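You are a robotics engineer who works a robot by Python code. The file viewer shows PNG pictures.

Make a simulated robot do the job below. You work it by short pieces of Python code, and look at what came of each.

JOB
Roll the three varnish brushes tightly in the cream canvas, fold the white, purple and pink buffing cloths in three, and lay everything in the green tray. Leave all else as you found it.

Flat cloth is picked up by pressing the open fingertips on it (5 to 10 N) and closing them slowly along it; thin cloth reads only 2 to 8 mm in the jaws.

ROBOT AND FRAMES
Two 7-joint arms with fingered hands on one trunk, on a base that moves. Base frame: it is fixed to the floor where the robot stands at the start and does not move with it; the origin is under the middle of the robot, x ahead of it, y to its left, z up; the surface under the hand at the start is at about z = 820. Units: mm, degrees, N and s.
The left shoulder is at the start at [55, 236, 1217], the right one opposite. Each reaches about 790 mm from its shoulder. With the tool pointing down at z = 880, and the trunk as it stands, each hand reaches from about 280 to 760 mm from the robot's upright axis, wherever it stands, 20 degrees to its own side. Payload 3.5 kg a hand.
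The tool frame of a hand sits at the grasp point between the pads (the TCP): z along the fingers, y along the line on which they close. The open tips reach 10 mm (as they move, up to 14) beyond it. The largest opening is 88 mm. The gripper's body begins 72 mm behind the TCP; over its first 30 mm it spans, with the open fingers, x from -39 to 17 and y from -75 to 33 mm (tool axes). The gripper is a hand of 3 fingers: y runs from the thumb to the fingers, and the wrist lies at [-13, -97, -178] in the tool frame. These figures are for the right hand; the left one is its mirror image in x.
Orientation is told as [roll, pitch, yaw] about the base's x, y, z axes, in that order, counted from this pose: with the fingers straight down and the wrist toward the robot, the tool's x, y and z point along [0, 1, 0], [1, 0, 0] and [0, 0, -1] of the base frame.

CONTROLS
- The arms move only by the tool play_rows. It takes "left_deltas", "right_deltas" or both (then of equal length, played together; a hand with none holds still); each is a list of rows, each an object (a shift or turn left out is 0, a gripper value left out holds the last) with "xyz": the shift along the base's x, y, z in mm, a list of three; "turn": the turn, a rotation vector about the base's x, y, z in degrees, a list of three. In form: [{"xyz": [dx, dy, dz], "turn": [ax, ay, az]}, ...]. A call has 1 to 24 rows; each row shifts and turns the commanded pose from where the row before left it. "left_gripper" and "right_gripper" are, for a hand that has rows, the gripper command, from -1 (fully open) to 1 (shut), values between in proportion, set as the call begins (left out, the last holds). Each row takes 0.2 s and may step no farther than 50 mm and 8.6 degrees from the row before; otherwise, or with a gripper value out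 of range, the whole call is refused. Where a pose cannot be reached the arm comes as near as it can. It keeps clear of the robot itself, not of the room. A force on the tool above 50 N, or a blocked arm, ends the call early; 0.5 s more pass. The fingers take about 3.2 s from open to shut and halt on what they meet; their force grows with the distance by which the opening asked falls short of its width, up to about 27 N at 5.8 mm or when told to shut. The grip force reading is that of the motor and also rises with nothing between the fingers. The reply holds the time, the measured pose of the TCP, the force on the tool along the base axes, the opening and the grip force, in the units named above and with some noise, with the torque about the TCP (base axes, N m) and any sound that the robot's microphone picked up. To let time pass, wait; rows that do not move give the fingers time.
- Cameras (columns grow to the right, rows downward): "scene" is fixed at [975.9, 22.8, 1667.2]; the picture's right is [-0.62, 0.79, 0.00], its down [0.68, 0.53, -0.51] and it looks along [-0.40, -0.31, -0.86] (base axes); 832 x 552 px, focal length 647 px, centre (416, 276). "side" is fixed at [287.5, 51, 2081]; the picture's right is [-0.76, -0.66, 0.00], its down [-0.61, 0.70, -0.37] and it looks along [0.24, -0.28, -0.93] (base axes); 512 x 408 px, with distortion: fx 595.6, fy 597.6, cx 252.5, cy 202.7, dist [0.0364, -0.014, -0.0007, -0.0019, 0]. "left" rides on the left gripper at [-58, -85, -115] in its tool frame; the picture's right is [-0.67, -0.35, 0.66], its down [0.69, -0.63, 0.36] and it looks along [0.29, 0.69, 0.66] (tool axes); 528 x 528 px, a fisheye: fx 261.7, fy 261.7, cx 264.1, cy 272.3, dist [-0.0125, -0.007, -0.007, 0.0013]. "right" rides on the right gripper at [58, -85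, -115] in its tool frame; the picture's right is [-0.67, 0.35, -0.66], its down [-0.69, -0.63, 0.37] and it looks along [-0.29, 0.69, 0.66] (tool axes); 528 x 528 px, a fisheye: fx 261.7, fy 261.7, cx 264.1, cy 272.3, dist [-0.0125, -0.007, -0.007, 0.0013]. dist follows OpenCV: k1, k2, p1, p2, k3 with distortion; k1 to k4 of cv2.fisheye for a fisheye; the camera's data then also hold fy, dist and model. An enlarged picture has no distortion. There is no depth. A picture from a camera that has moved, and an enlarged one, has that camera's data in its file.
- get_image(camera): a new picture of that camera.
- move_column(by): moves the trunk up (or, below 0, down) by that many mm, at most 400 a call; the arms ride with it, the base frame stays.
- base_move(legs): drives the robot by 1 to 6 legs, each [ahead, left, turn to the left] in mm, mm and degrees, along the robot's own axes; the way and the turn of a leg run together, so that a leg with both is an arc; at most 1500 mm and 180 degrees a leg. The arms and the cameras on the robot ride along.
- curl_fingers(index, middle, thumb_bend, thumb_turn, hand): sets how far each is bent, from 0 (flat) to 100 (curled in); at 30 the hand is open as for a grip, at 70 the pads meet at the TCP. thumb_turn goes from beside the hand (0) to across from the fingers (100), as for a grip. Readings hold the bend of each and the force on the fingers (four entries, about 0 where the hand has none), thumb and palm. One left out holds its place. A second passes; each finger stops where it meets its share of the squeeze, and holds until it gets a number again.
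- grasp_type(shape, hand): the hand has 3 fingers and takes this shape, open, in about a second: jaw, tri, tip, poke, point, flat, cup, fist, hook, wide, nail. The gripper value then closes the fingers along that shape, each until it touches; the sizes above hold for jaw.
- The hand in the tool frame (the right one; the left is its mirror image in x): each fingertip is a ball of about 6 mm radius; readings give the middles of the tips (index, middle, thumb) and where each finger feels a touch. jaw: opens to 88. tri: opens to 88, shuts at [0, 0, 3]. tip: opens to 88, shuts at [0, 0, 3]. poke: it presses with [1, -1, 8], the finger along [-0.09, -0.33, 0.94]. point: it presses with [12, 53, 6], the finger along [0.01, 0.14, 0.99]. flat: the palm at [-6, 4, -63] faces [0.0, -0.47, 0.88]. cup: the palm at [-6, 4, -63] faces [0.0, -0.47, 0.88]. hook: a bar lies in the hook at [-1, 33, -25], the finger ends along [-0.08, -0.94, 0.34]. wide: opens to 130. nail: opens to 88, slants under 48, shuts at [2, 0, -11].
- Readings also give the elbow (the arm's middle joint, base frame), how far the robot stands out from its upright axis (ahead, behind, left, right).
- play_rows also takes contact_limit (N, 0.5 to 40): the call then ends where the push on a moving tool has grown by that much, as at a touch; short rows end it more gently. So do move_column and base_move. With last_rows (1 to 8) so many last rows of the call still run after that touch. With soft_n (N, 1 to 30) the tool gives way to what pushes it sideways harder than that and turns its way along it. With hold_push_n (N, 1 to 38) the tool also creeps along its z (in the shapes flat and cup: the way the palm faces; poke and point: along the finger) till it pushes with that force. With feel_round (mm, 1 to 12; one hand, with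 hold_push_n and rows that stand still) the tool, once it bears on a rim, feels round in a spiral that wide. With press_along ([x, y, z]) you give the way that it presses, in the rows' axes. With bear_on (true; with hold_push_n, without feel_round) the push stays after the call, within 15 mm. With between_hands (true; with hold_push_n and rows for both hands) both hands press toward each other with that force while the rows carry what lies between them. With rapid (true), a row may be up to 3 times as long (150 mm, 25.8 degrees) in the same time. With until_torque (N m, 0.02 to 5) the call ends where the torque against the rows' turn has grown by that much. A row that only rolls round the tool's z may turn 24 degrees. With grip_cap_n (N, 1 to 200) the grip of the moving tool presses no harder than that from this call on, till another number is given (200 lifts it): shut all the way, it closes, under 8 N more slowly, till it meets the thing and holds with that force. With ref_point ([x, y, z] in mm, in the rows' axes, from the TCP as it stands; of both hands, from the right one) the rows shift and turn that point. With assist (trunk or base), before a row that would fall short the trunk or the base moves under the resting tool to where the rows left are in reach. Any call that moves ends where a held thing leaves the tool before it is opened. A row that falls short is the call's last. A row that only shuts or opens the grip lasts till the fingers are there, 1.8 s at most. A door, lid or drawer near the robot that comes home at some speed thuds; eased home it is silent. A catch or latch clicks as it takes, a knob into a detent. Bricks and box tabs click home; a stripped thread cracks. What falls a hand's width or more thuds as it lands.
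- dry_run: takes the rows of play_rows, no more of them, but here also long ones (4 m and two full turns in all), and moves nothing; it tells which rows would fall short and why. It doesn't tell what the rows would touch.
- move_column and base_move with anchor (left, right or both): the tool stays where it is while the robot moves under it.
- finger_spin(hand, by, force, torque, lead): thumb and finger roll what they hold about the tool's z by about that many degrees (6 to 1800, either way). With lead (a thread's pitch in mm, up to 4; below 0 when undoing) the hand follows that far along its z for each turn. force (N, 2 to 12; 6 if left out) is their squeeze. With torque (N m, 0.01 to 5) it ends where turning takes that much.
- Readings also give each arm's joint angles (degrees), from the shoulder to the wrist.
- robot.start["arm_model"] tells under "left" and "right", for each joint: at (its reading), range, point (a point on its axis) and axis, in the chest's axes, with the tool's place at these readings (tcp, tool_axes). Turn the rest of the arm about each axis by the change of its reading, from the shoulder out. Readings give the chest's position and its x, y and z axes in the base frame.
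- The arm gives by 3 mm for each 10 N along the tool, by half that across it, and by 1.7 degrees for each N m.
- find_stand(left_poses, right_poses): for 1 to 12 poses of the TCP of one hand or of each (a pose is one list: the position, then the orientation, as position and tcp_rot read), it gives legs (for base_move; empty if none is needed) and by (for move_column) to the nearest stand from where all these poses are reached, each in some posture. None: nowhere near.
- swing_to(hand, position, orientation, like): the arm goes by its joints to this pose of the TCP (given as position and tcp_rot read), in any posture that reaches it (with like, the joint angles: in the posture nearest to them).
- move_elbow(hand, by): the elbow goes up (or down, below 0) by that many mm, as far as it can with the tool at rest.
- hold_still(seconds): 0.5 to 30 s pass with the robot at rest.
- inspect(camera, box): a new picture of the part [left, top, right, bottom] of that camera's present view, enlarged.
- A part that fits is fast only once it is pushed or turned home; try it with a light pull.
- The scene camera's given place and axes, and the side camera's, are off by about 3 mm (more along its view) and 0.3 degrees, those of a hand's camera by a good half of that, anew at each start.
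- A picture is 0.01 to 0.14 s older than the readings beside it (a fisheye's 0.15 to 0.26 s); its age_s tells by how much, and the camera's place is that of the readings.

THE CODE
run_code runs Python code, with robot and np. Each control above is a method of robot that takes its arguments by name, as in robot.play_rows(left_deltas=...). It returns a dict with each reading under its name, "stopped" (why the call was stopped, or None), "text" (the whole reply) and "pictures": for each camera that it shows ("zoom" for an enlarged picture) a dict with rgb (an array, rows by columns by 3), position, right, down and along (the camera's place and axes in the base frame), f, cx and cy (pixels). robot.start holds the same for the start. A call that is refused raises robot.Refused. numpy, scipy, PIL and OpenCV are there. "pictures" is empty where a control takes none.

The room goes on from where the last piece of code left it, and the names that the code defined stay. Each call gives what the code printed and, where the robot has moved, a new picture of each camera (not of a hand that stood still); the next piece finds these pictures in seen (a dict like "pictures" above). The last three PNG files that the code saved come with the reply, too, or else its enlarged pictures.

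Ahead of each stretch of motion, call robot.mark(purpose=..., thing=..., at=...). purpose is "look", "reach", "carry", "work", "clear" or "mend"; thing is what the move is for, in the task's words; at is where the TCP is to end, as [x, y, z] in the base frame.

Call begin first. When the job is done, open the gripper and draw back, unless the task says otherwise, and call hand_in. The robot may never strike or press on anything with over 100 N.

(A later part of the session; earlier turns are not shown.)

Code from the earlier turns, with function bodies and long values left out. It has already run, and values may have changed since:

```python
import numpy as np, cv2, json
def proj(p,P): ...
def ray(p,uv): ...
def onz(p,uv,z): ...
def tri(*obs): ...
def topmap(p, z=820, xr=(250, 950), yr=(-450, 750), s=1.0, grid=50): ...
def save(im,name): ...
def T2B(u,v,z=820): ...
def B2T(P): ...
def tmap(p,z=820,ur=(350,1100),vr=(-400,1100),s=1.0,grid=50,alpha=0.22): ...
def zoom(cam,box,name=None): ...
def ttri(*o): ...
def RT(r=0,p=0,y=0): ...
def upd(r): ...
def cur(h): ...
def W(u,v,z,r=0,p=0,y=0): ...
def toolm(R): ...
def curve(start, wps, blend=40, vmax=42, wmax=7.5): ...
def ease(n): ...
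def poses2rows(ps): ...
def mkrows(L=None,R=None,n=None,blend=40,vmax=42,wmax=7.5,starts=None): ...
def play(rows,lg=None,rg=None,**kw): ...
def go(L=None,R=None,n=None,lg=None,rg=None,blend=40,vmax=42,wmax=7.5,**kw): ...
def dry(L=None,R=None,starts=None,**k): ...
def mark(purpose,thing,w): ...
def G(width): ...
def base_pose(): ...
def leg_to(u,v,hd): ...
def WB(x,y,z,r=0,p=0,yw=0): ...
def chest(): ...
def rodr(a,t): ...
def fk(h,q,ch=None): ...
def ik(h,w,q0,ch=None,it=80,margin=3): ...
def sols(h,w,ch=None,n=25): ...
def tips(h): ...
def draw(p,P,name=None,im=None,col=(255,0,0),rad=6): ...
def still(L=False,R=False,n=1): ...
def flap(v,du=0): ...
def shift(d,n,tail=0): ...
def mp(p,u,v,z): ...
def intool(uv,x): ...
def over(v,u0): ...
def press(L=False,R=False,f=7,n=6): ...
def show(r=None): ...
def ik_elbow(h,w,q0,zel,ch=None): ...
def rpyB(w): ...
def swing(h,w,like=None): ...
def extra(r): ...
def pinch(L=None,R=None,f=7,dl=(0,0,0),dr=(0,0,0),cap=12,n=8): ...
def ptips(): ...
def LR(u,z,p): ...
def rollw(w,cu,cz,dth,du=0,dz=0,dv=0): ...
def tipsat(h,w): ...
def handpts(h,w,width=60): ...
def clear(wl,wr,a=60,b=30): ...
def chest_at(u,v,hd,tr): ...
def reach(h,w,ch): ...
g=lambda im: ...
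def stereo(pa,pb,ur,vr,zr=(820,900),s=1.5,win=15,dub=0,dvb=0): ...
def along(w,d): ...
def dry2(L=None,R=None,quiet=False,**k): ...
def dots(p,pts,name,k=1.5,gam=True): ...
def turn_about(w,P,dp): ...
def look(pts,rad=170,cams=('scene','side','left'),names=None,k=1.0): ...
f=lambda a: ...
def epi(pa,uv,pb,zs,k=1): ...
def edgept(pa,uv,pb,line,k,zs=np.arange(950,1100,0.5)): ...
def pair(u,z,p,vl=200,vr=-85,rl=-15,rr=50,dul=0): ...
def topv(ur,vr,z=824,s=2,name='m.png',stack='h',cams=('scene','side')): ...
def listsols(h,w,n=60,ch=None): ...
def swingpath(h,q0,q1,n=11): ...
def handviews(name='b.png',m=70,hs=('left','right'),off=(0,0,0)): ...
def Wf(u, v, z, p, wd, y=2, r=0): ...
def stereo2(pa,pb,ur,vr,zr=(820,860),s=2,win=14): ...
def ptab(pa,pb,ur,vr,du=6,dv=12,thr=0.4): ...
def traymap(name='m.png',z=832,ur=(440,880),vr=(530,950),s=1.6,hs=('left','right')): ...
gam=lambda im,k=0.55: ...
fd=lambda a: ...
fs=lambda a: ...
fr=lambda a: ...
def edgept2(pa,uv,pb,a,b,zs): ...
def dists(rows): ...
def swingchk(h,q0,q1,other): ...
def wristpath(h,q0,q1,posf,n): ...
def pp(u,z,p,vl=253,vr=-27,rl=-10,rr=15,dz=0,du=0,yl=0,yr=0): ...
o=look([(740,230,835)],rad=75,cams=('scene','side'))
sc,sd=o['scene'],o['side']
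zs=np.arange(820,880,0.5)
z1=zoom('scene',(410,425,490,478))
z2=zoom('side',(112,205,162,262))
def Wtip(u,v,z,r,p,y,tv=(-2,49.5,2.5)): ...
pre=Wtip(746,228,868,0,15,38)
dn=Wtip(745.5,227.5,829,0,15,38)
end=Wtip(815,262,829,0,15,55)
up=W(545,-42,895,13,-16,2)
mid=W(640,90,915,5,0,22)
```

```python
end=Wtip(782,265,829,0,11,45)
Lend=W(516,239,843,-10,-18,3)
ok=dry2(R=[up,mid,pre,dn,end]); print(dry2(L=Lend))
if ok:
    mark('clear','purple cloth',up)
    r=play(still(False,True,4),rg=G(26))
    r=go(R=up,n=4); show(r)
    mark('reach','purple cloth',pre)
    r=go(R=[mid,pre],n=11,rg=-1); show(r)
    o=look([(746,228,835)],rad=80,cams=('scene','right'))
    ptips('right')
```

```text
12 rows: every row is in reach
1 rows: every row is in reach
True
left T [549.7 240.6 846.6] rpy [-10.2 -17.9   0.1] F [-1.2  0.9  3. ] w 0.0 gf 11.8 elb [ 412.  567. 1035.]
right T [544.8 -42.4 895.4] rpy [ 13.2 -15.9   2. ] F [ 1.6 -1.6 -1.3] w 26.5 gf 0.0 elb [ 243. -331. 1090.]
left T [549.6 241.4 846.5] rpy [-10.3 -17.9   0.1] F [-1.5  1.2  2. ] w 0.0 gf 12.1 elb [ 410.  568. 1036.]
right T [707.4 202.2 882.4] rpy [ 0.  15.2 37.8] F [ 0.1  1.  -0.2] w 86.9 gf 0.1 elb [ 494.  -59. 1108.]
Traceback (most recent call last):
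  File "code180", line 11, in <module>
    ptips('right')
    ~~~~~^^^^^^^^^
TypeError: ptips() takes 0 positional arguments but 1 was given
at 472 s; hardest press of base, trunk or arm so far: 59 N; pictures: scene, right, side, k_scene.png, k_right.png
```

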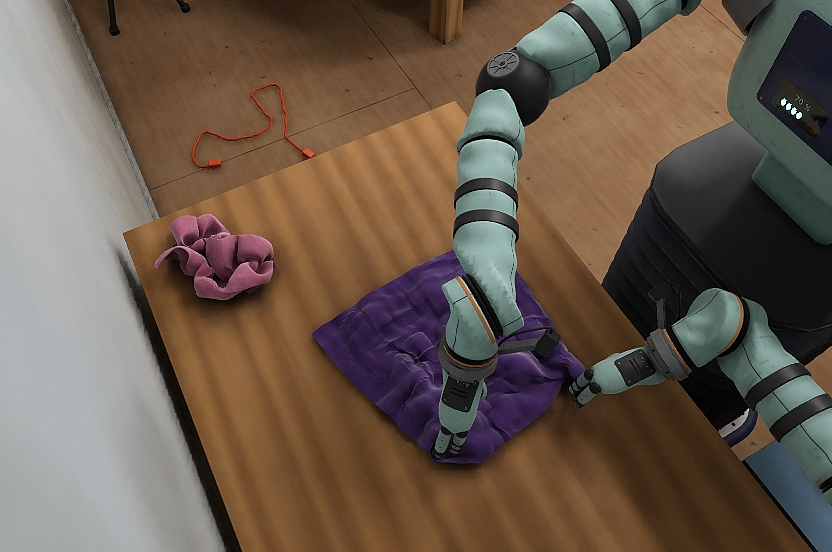

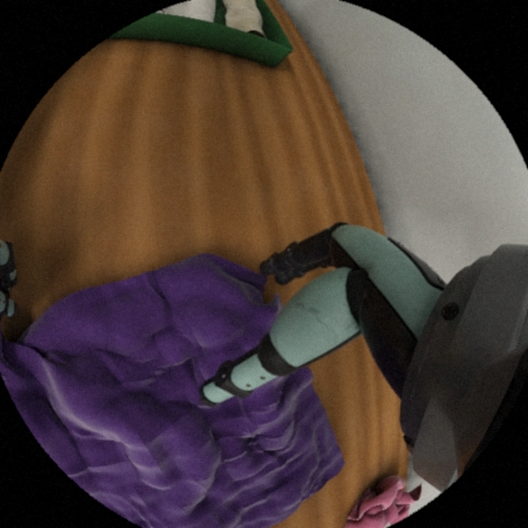

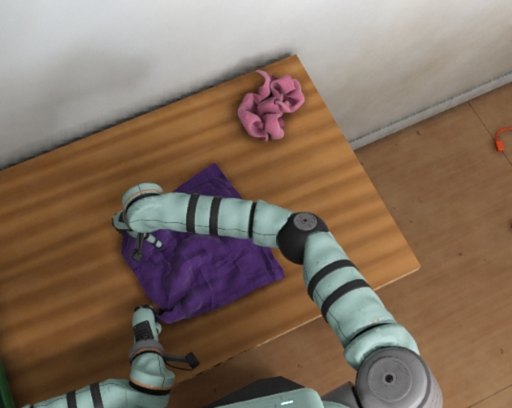

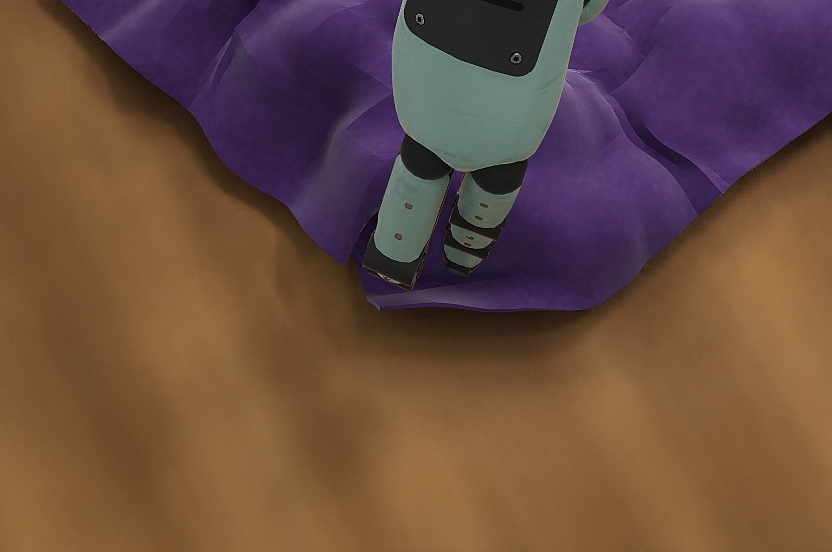

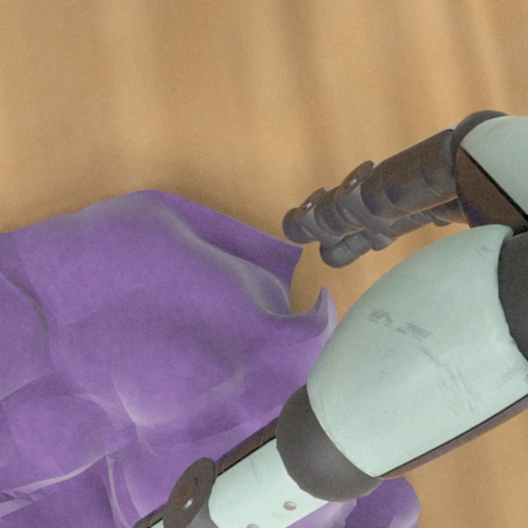

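```python
ptips()
sc,rc=o['scene'],o['right']
print('corner',ttri((sc,(380,309)),(rc,(302,249))))
zs=np.arange(820,880,0.5)
for uv in [(420,306),(470,308),(530,311),(580,310)]:
    print('left edge',edgept(sc,uv,rc,((302,249),(175,194)),1,zs))
for uv in [(362,290),(356,270)]:
    print('far edge',edgept(sc,uv,rc,((302,249),(289,290)),1,zs))
for uv in [(200,238),(240,262),(270,290)]:
    print([B2T(onz(rc,uv,z)).round(1) for z in (835,845)])
```

```text
left [[553.6, 234.9, 844.9], [548.5, 250.7, 842.0], [546.6, 242.7, 841.5]]
right [[738.7, 233.1, 867.4], [750.8, 224.3, 866.1], [669.3, 172.8, 894.9]]
corner (array([760.1, 229.9, 834.5]), [0.5, 0.5])
left edge [749.8 235.1 835. ]
left edge [737.8 242.1 834.5]
left edge [723.4 250.7 833.5]
left edge [711.2 257.2 834. ]
far edge [760.5 221.5 826. ]
far edge [758.5 214.8 821.5]
[array([721.9, 238.7, 835. ]), array([716.9, 237.5, 845. ])]
[array([734.4, 228.9, 835. ]), array([728.7, 228.2, 845. ])]
[array([743.4, 217.7, 835. ]), array([737.2, 217.7, 845. ])]
at 472 s; hardest press of base, trunk or arm so far: 59 N; pictures: none, as the robot has not moved
```

```python
dn=Wtip(743.5,228.7,831,0,15,38)
mark('work','purple cloth',end)
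r=go(R=dn,n=4); r=press(False,True,f=5,n=4); show(r); ptips()
zz=B2T(np.array(tips('right'))[:2].mean(0))[2]
end=Wtip(782,265,zz+1,0,11,47)
r=go(R=end,n=9,hold_push_n=5,bear_on=True); show(r); ptips()
o=topv((500,860),(-90,300),z=824,s=2)
handviews(m=100,hs=('right',),off=(30,30,-10))
```

```text
left T [549.7 241.7 846.5] rpy [-10.3 -17.9   0.1] F [-1.6  1.2  2. ] w 0.0 gf 11.3 elb [ 410.  568. 1036.]
right T [704.9 199.3 843.8] rpy [ 0.  15.3 38.3] F [ 4.  -0.7  1.9] w 86.9 gf 0.0 elb [ 486.  -53. 1090.]
left [[553.7, 235.2, 844.9], [548.6, 250.9, 842.0], [546.7, 242.9, 841.5]]
right [[735.9, 230.6, 828.7], [748.1, 221.9, 827.4], [667.1, 169.7, 856.4]]
left T [549.3 241.5 846.7] rpy [-10.3 -17.9   0.1] F [-0.4  1.6  2. ] w 0.0 gf 11.9 elb [ 411.  567. 1036.]
right T [746.9 231.4 838.5] rpy [-0.2 10.  47.1] F [-0.2 -2.  10.4] w 86.9 gf 0.0 elb [ 484.   13. 1100.]
left [[553.3, 235.0, 845.1], [548.2, 250.7, 842.2], [546.2, 242.7, 841.7]]
right [[773.2, 267.5, 826.8], [785.8, 260.8, 826.2], [713.4, 195.6, 846.6]]
at 477 s; hardest press of base, trunk or arm so far: 59 N; pictures: scene, right, side, m.png, b.png
```

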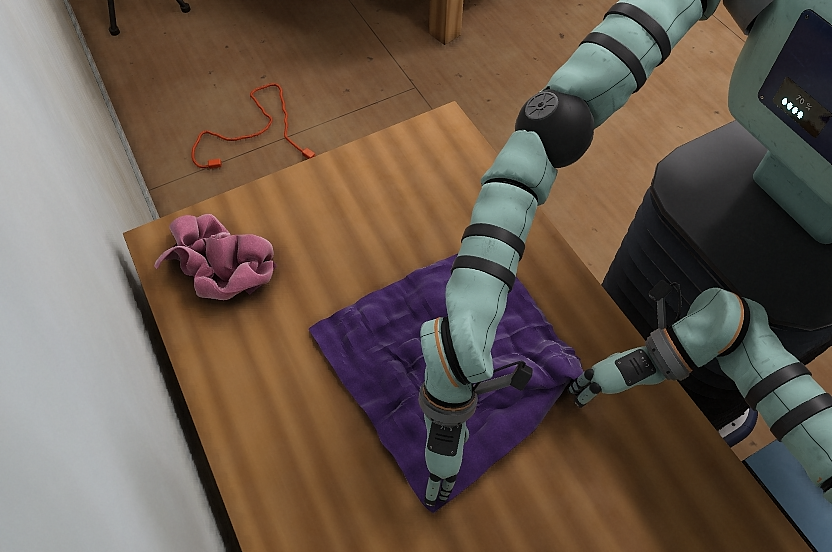

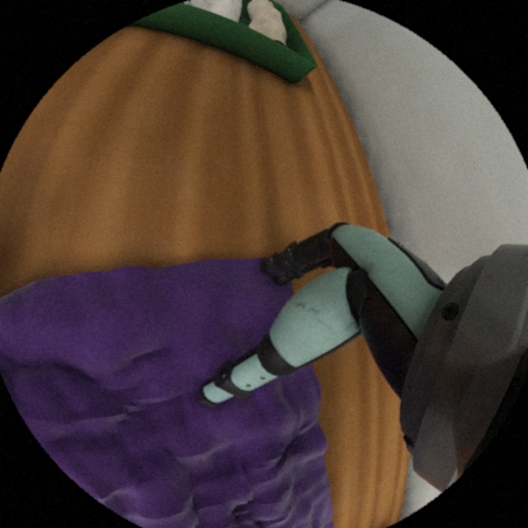

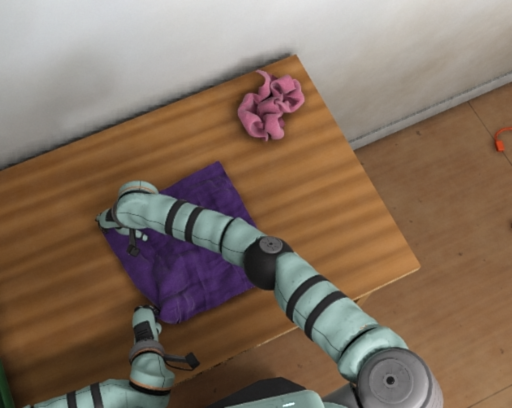

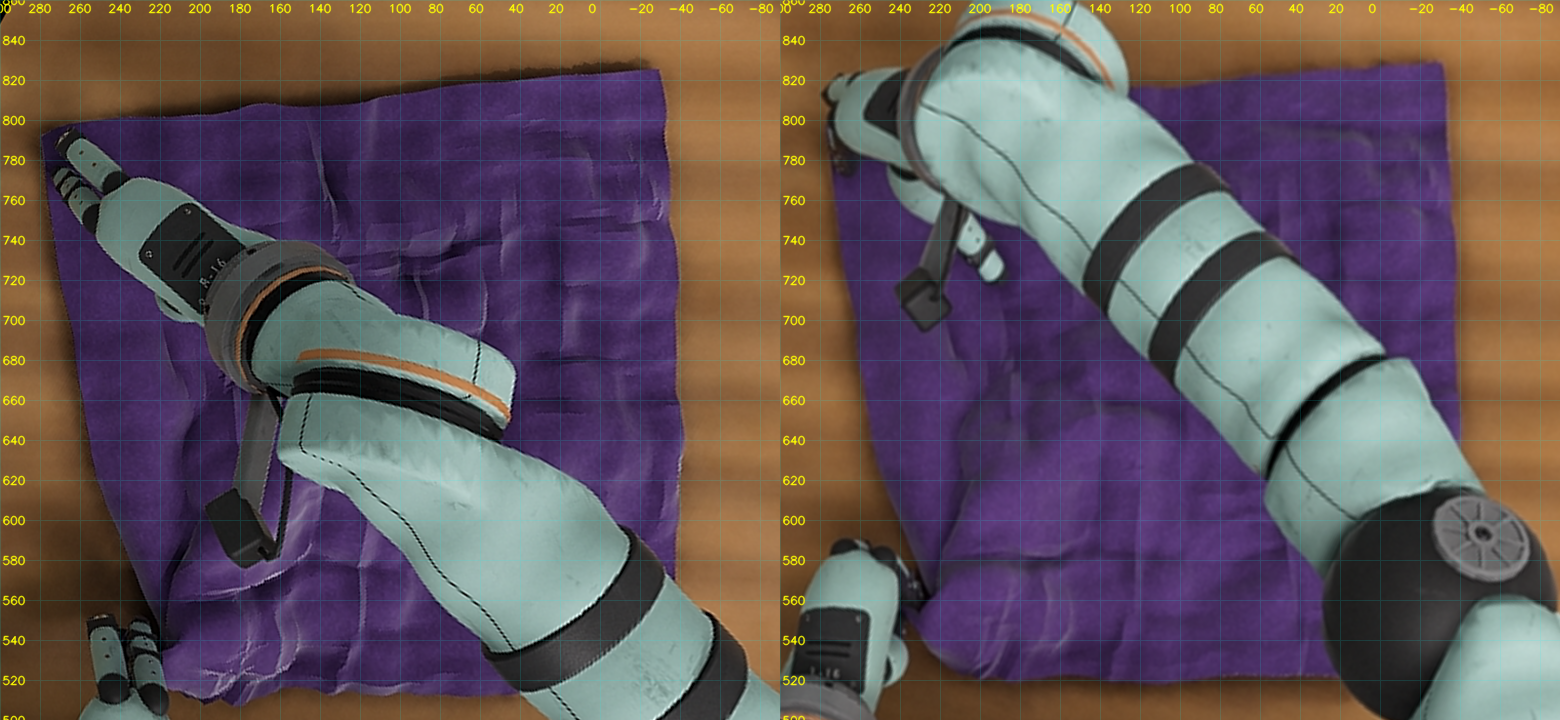

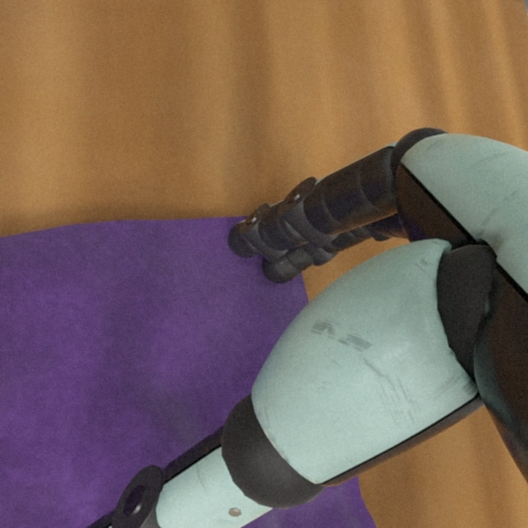

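```python
Lend=W(511,250,842,-10,-26,2)
mark('work','purple cloth',Lend)
if dry2(L=Lend,n=6):
    r=go(L=Lend,n=6); show(r); ptips()
    o=topv((470,860),(-90,300),z=824,s=2)
    handviews(m=110,hs=('left',))
```

```text
6 rows: every row is in reach
left T [511.8 249.5 842. ] rpy [-10.1 -26.    1.9] F [-0.5  1.5  0.7] w 0.0 gf 12.3 elb [ 377.  569. 1004.]
right T [747.8 231.6 838. ] rpy [-0.2 10.4 47. ] F [2.2 1.3 5.1] w 86.9 gf 0.0 elb [ 484.   13. 1100.]
left [[516.2, 243.1, 840.9], [511.1, 258.7, 837.5], [509.5, 250.7, 836.7]]
right [[773.8, 268.0, 826.5], [787.9, 260.9, 826.5], [714.3, 196.0, 846.5]]
at 480 s; hardest press of base, trunk or arm so far: 59 N; pictures: scene, left, side, m.png, b.png
```

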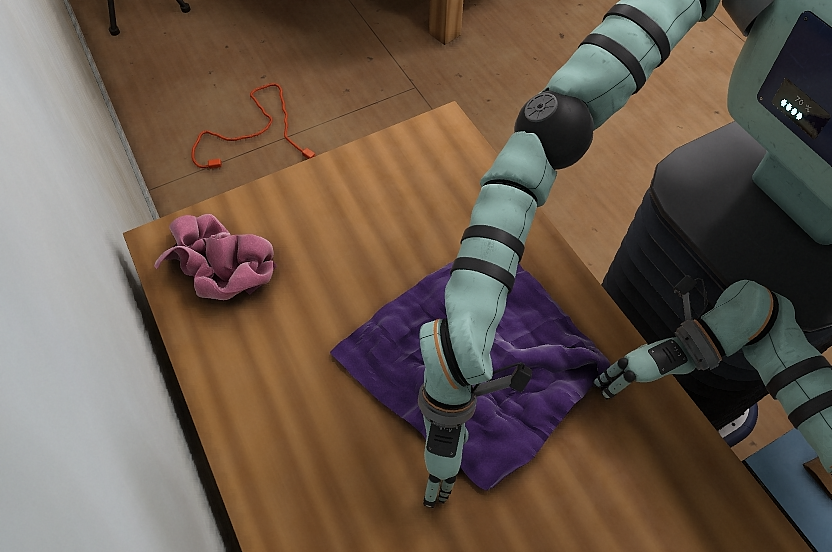

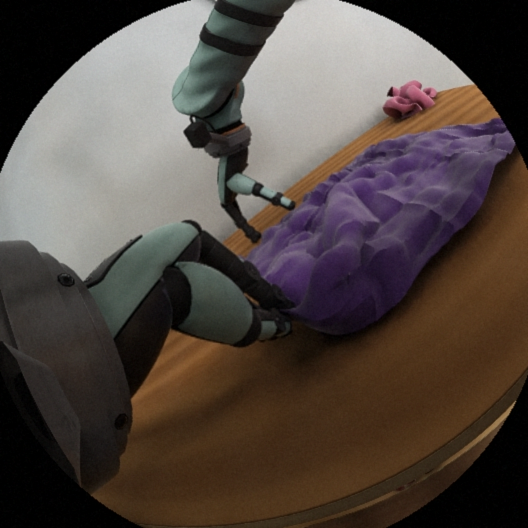

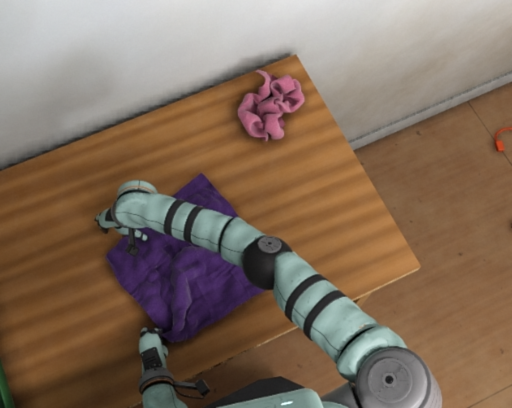

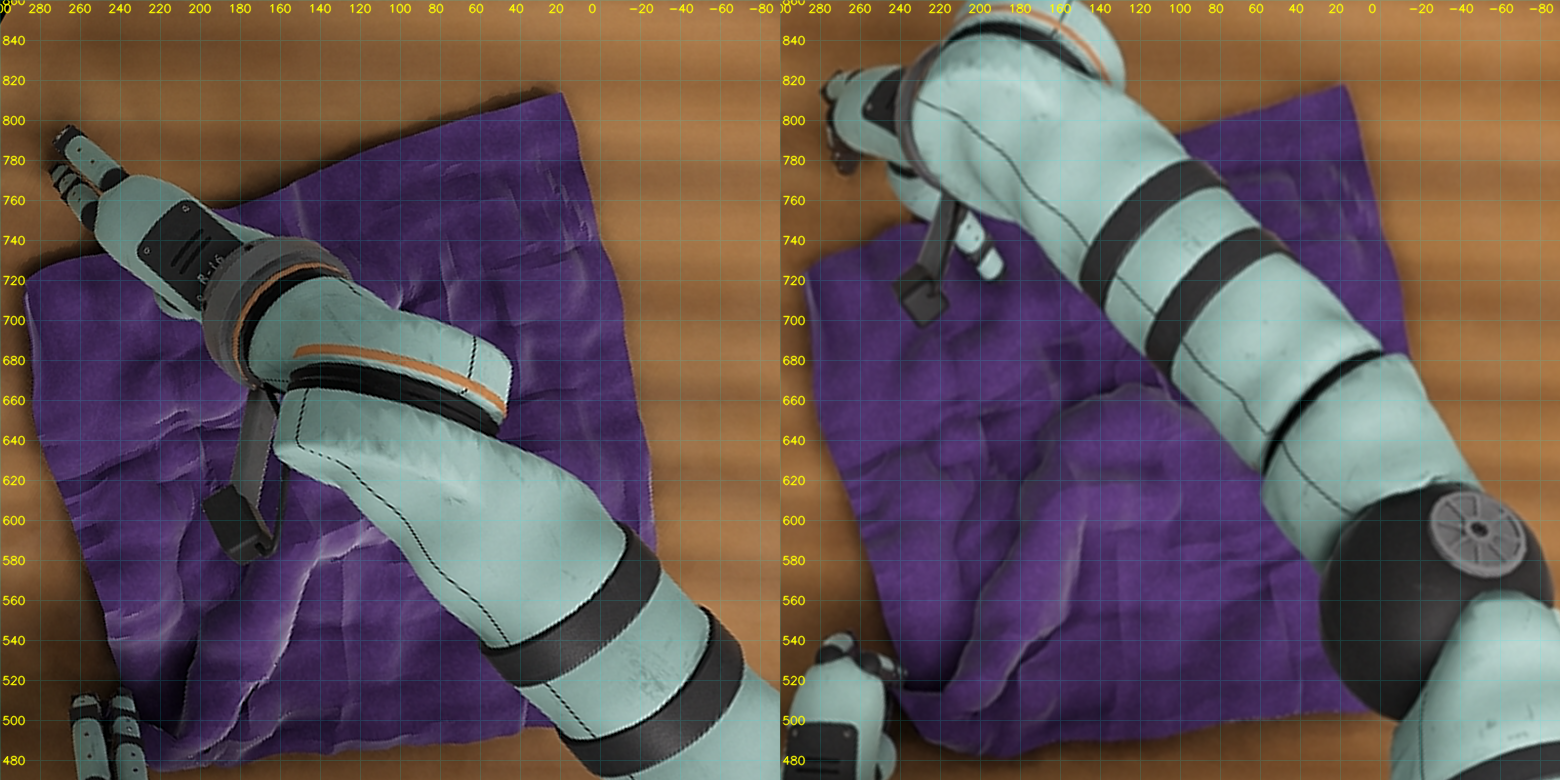

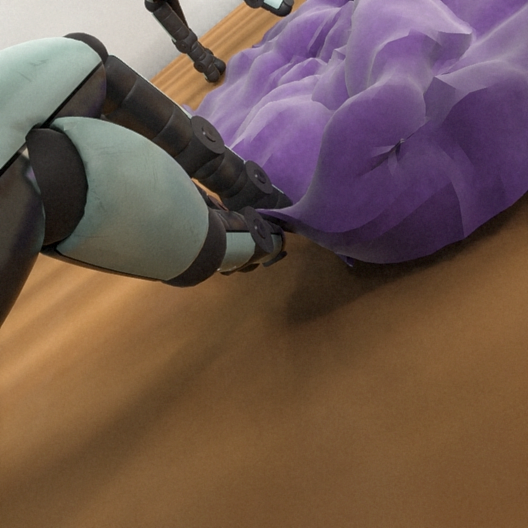

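```python
o=look([(520,215,835)],rad=70,cams=('scene','side'))
for c in ('scene','side'): save(gam(o[c]['rgb'],0.55),'k_%s.png'%c)
zl=zoom('left',(265,245,425,365)); zr=zoom('right',(0,260,200,460))
save(np.hstack([gam(zl['rgb'],0.65),cv2.resize(gam(zr['rgb'],0.6),(zl['rgb'].shape[0],)*2)]),'c.png')
```

```text
at 480 s; hardest press of base, trunk or arm so far: 59 N; pictures: k_scene.png, k_side.png, c.png
```

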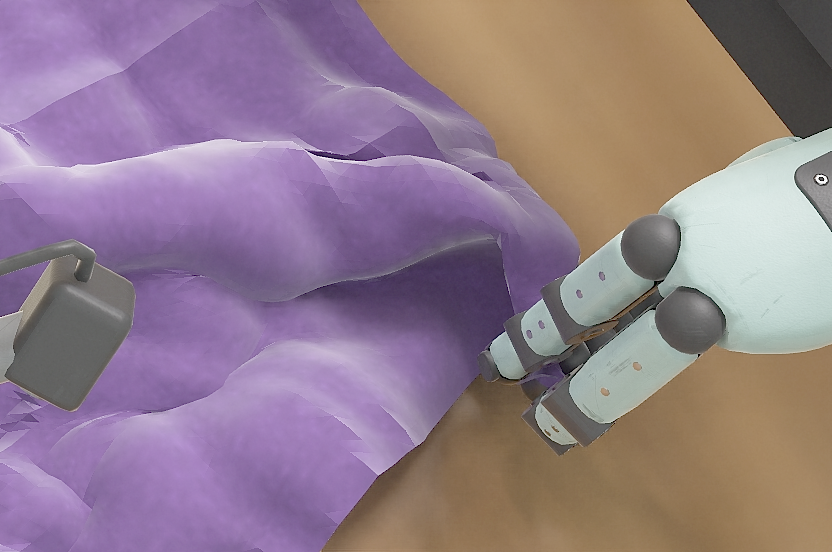

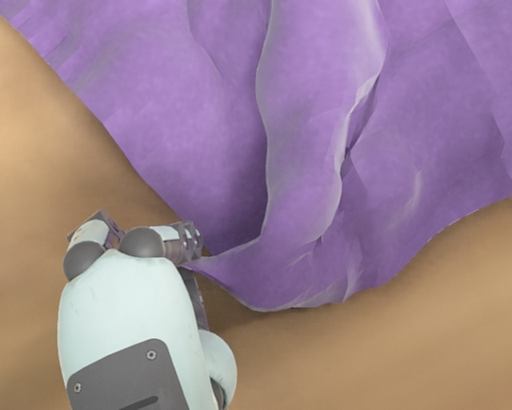

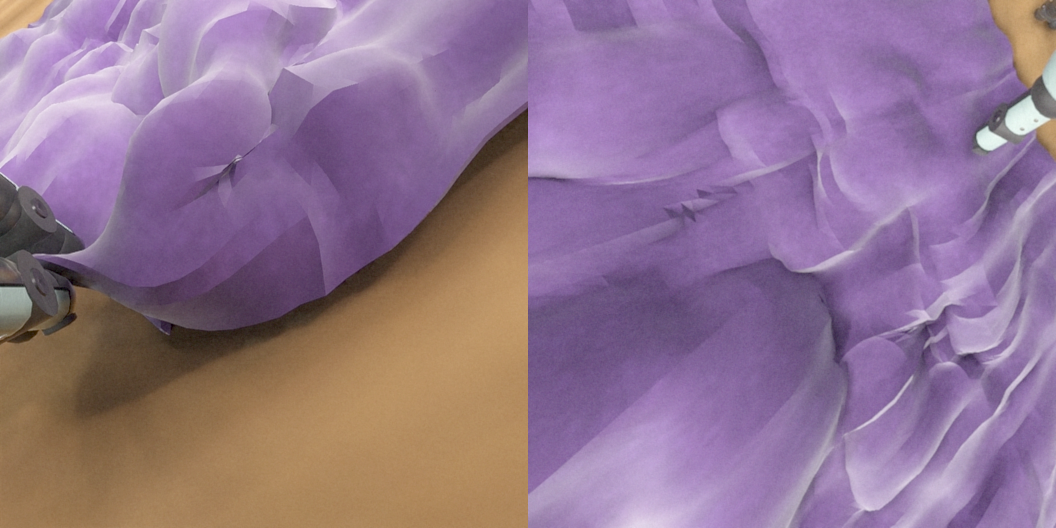

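```python
a=Wtip(775,266,858,0,13,45); b=Wtip(706,266,858,0,14,42); dn=Wtip(704,266,832,0,14,42); e1=Wtip(748,262,828,0,12,42)
print([clear(cur('left'),w,0,88) for w in (b,dn)])
mark('mend','purple cloth',e1)
if dry2(R=[a,b,dn,e1]):
    r=go(R=[a,b,dn],n=9,blend=20); r=press(False,True,f=8,n=4); show(r); ptips()
    zz=B2T(np.array(tips('right'))[:2].mean(0))[2]
    e1=Wtip(748,262,zz,0,12,42)
    r=go(R=e1,n=7,hold_push_n=8,bear_on=True); show(r); ptips()
    o=topv((470,860),(-90,310),z=824,s=2)
    handviews(m=110)
```

```text
[(90.0, 1, 7), (73.2, 1, 7)]
6 rows: every row is in reach
left T [511.6 249.  841.8] rpy [-10.1 -26.    1.9] F [-0.6  1.4  0.9] w 0.0 gf 12.0 elb [ 377.  569. 1004.]
right T [665.1 233.9 841.1] rpy [-0.2 13.9 41.9] F [3.5 0.1 6.3] w 86.5 gf 0.1 elb [ 480.  -51. 1076.]
left [[516.0, 242.6, 840.7], [510.8, 258.2, 837.3], [509.3, 250.1, 836.5]]
right [[693.7, 267.3, 826.9], [707.0, 258.3, 826.1], [629.0, 201.7, 852.6]]
left T [512.  249.1 841.7] rpy [-10.1 -26.    1.9] F [0.8 2.1 0.4] w 0.0 gf 11.8 elb [ 379.  568. 1004.]
right T [710.1 232.  839.7] rpy [ 0.3 11.6 42.4] F [-2.9 -0.6 10.6] w 86.9 gf 0.1 elb [ 482.  -27. 1083.]
left [[517.7, 242.1, 840.2], [511.2, 258.4, 837.2], [509.6, 250.3, 836.4]]
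right [[740.4, 265.9, 827.1], [751.8, 257.1, 826.2], [673.9, 199.2, 849.2]]
at 485 s; hardest press of base, trunk or arm so far: 59 N; pictures: scene, right, side, m.png, b.png
```

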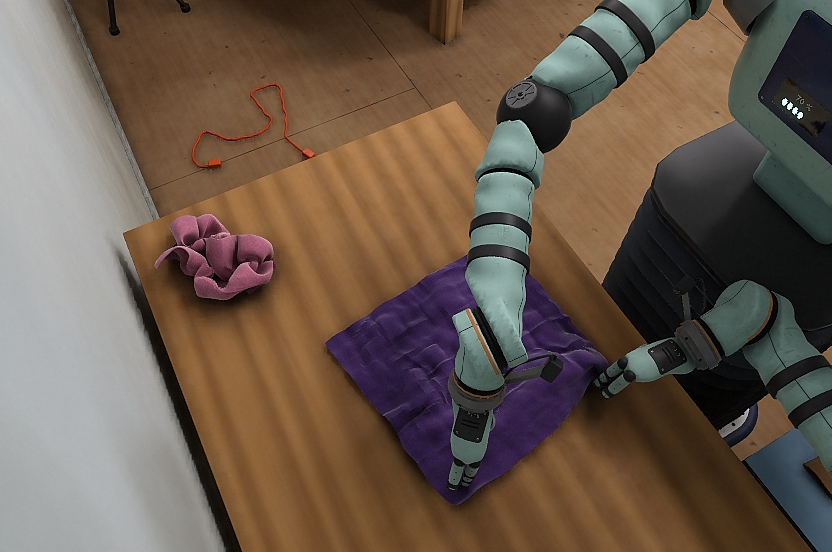

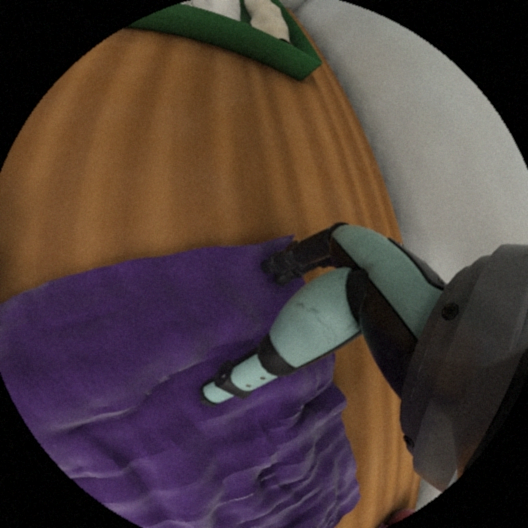

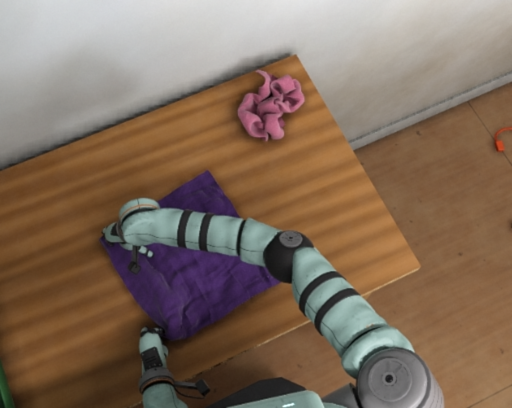

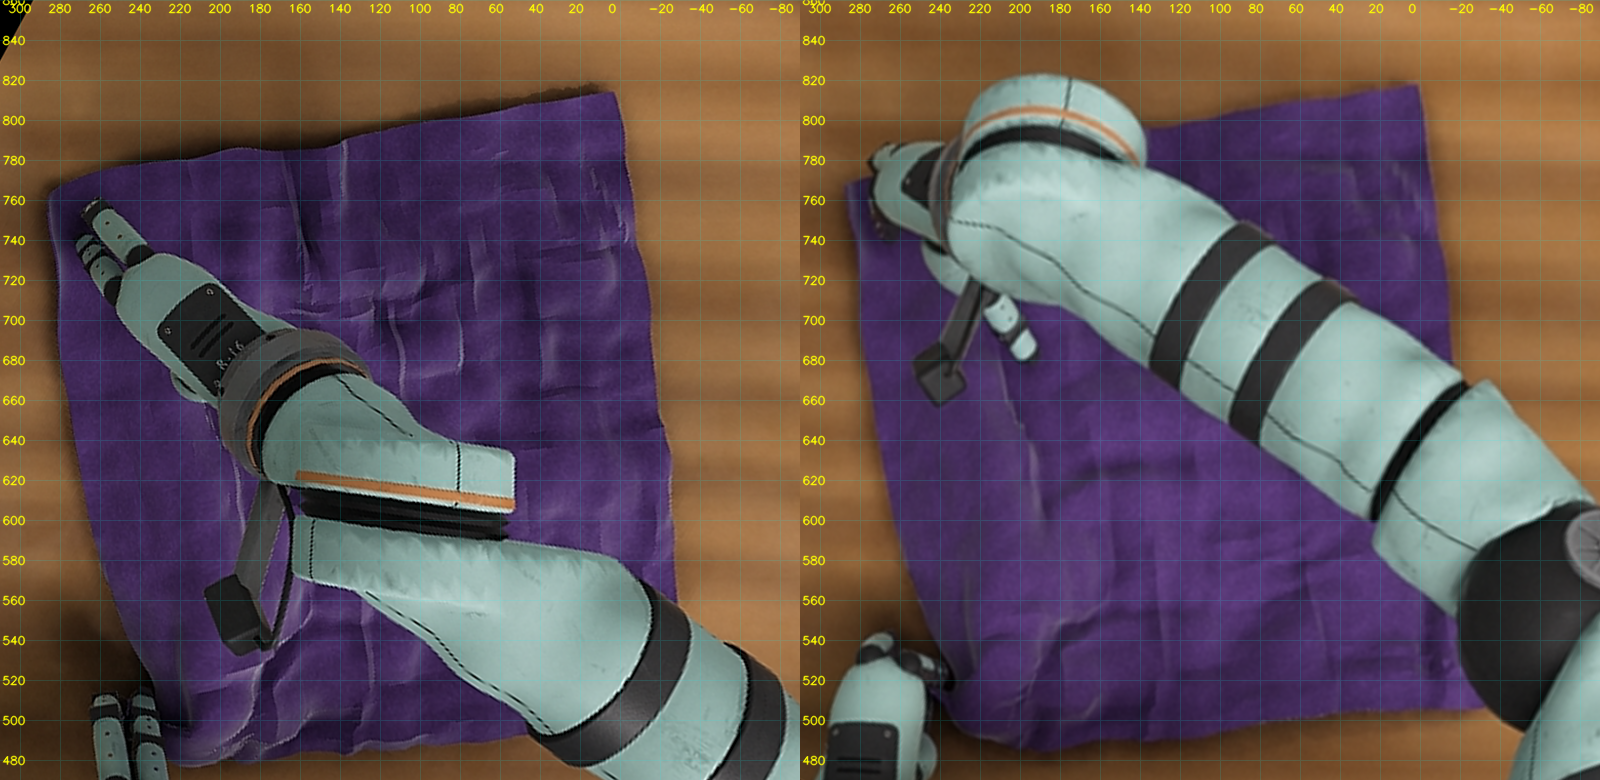

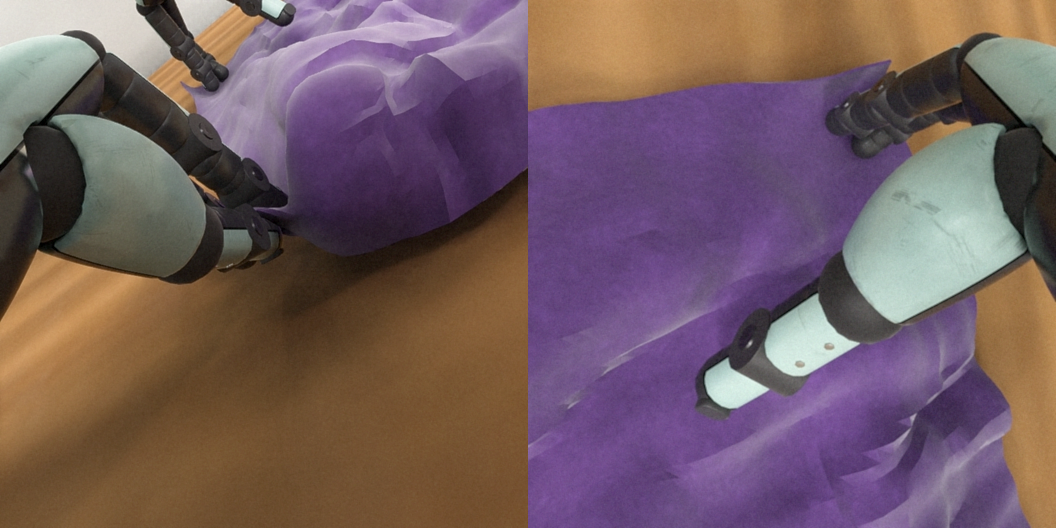

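```python
o=look([(505,230,838)],rad=45,cams=('scene','side'))
for c in ('scene','side'): save(gam(o[c]['rgb'],0.5),'k_%s.png'%c)
zl=zoom('left',(262,262,362,352)); pr=robot.get_image(camera='right')['pictures']['right']; c=proj(pr,T2B(510,235,838)); print(c)
zr=zoom('right',(0,max(0,c[1]-45),90,c[1]+45))
save(np.hstack([gam(zl['rgb'],0.5),cv2.resize(gam(zr['rgb'],0.5),(zl['rgb'].shape[0],)*2)]),'c.png')
```

```text
[-59.93434932 341.89431774]
at 485 s; hardest press of base, trunk or arm so far: 59 N; pictures: k_scene.png, k_side.png, c.png
```

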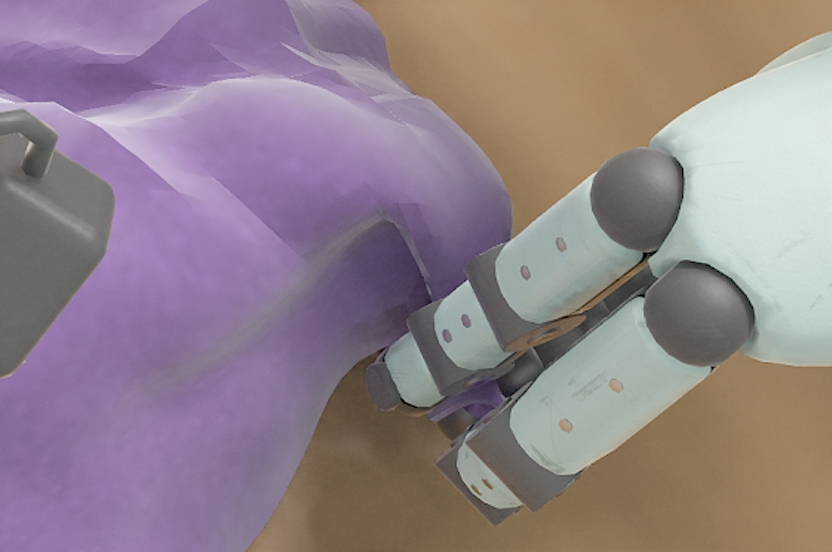

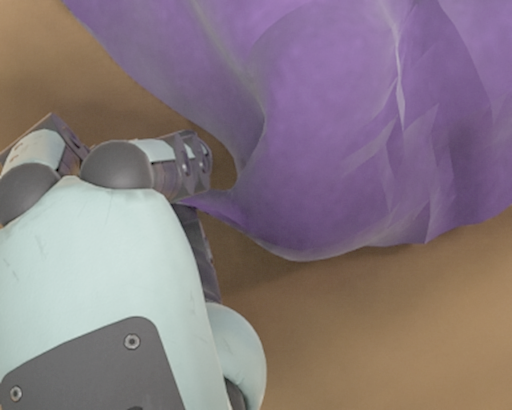

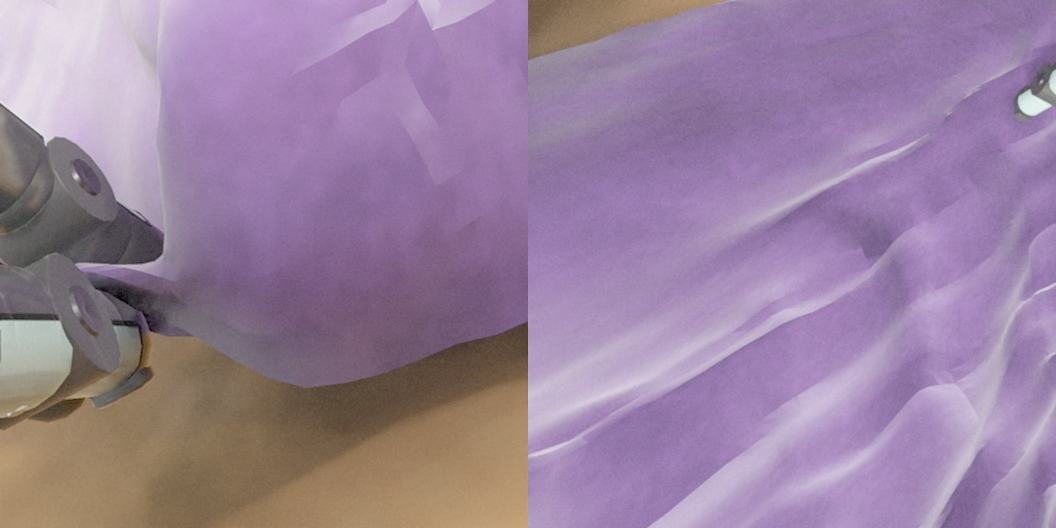

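```python
r=upd(robot.hold_still(seconds=4))
zz=B2T(np.array(tips('right'))[:2].mean(0))[2]
a=Wtip(741,262,zz,0,12,42); b=Wtip(738,260,zz+30,0,12,42)
mid=W(610,90,915,6,-5,20); pre=W(490,-45,905,12,-22,0)
mark('clear','purple cloth',b)
if dry2(R=[a,b,mid,pre]):
    r=go(R=[a,b],n=6,blend=4); 
    mark('reach','purple cloth',pre)
    r=go(R=[mid,pre],n=10,rg=G(26)); show(r)
    o=topv((460,860),(-90,310),z=824,s=2)
    handviews(m=130)
```

```text
11 rows: every row is in reach
left T [511.7 250.  841.8] rpy [ -9.9 -26.1   2.1] F [-1.1  0.7  0.2] w 0.0 gf 12.1 elb [ 378.  568. 1003.]
right T [489.6 -44.9 905. ] rpy [ 12.2 -21.9  -0.1] F [ 1.3  1.1 -2.5] w 23.9 gf 0.0 elb [  64. -116.  937.]
at 494 s; hardest press of base, trunk or arm so far: 59 N; pictures: scene, right, side, m.png, b.png
```

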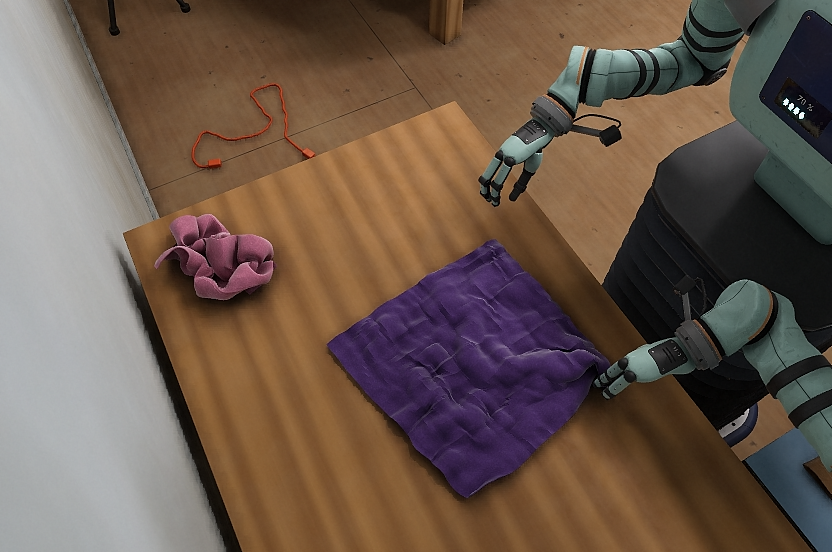

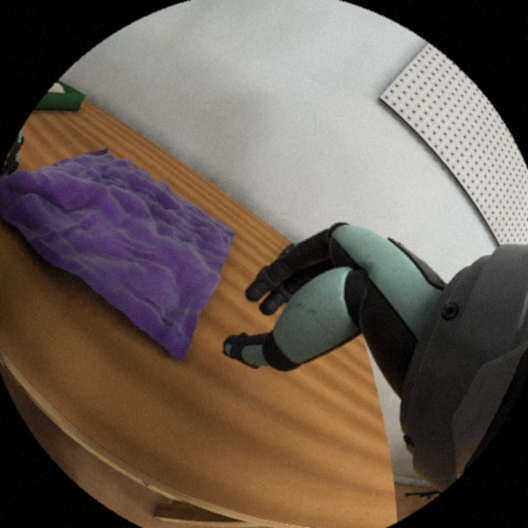

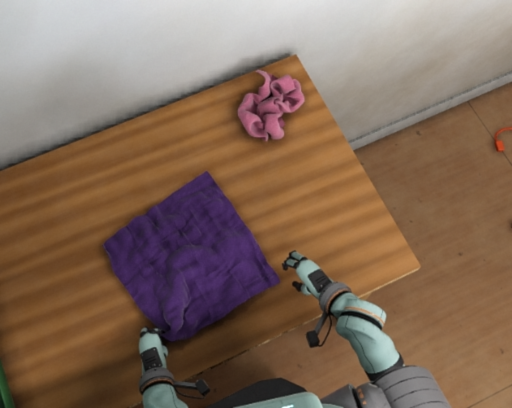

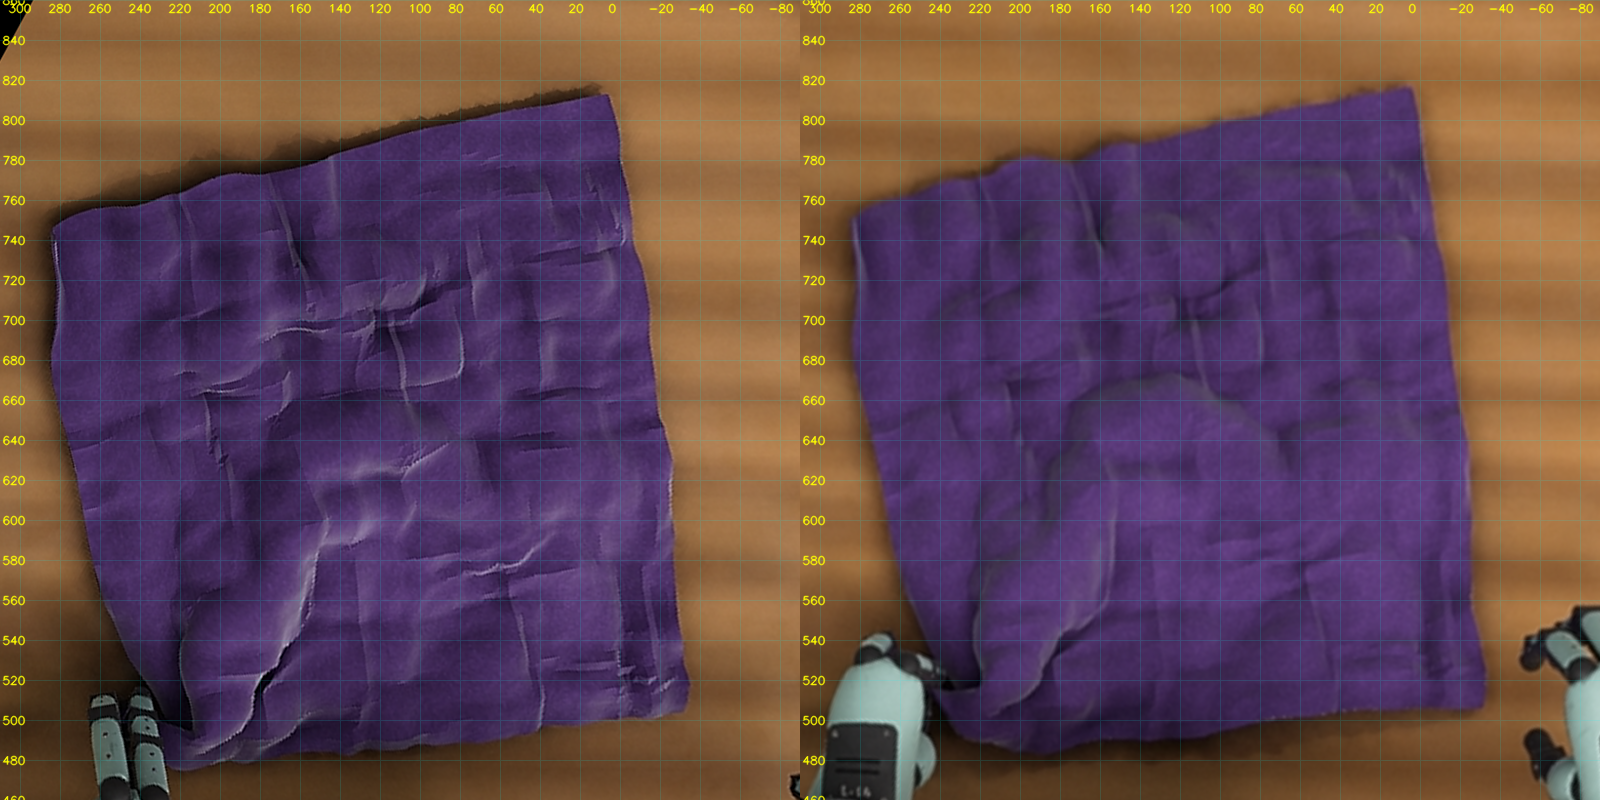

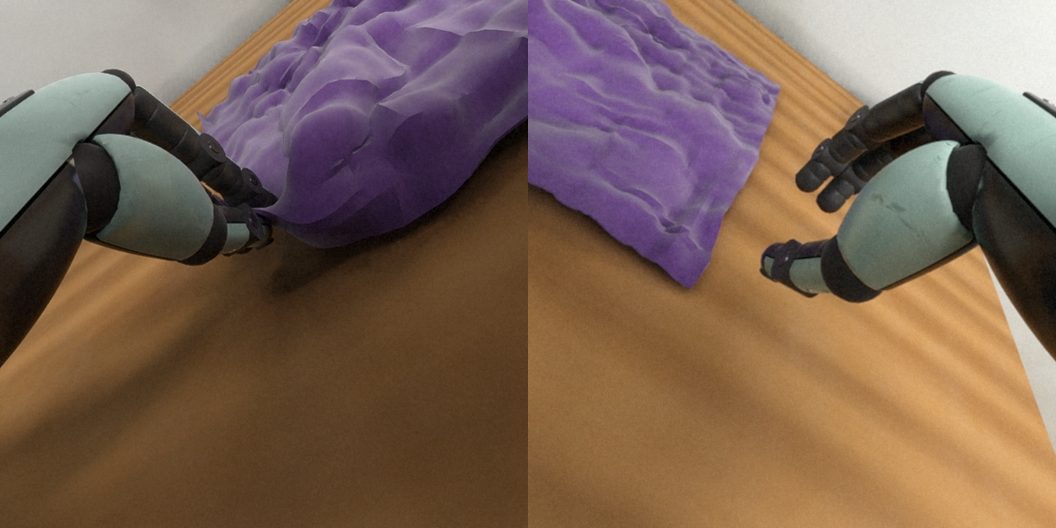

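```python
mark('reach','purple cloth',W(517,-18,834))
r=upd(robot.move_elbow(hand='right',by=130)); print(extra(r)); show(r)
Rw=W(517,-18,834,3,-3,7)
print(tipsat('right',Rw))
if dry2(R=[W(512,-22,870,6,-8,5),Rw],n=6):
    r=go(R=[W(512,-22,870,6,-8,5),W(517,-18,838,3,-3,7)],n=6,rg=G(30),grip_cap_n=12); show(r); ptips()
    handviews(m=70,hs=('right',))
    o=look([(517,-18,824)],rad=45,cams=('scene',))
```

```text
['right hand out of reach, approached as far as the arm can: row 1']
left T [512.  248.8 841.6] rpy [ -9.8 -26.    2. ] F [-1.   0.9 -0.1] w 0.0 gf 11.8 elb [ 378.  568. 1003.]
right T [489.5 -45.6 904.6] rpy [ 12.2 -21.8  -0.1] F [ 1.2 -0.6 -2.1] w 23.9 gf 0.1 elb [  63. -116.  937.]
[[535.6 -10.4 832.4]
 [537.8 -24.5 831.6]
 [498.3 -20.3 830.3]]
6 rows: every row is in reach
left T [512.3 248.6 841.7] rpy [ -9.8 -26.    2. ] F [-0.4  1.  -0.1] w 0.0 gf 11.8 elb [ 378.  568. 1003.]
right T [517.1 -17.9 838.8] rpy [ 3.1 -3.1  7.2] F [ 3.5 -2.2 -0.8] w 28.1 gf 0.1 elb [ 151. -121.  913.]
left [[516.8, 242.2, 840.2], [511.5, 257.9, 837.2], [510.0, 249.8, 836.4]]
right [[537.4, -10.3, 837.1], [539.5, -23.2, 836.1], [495.1, -20.9, 834.5]]
at 496 s; hardest press of base, trunk or arm so far: 59 N; pictures: scene, right, side, b.png, k_scene.png
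```

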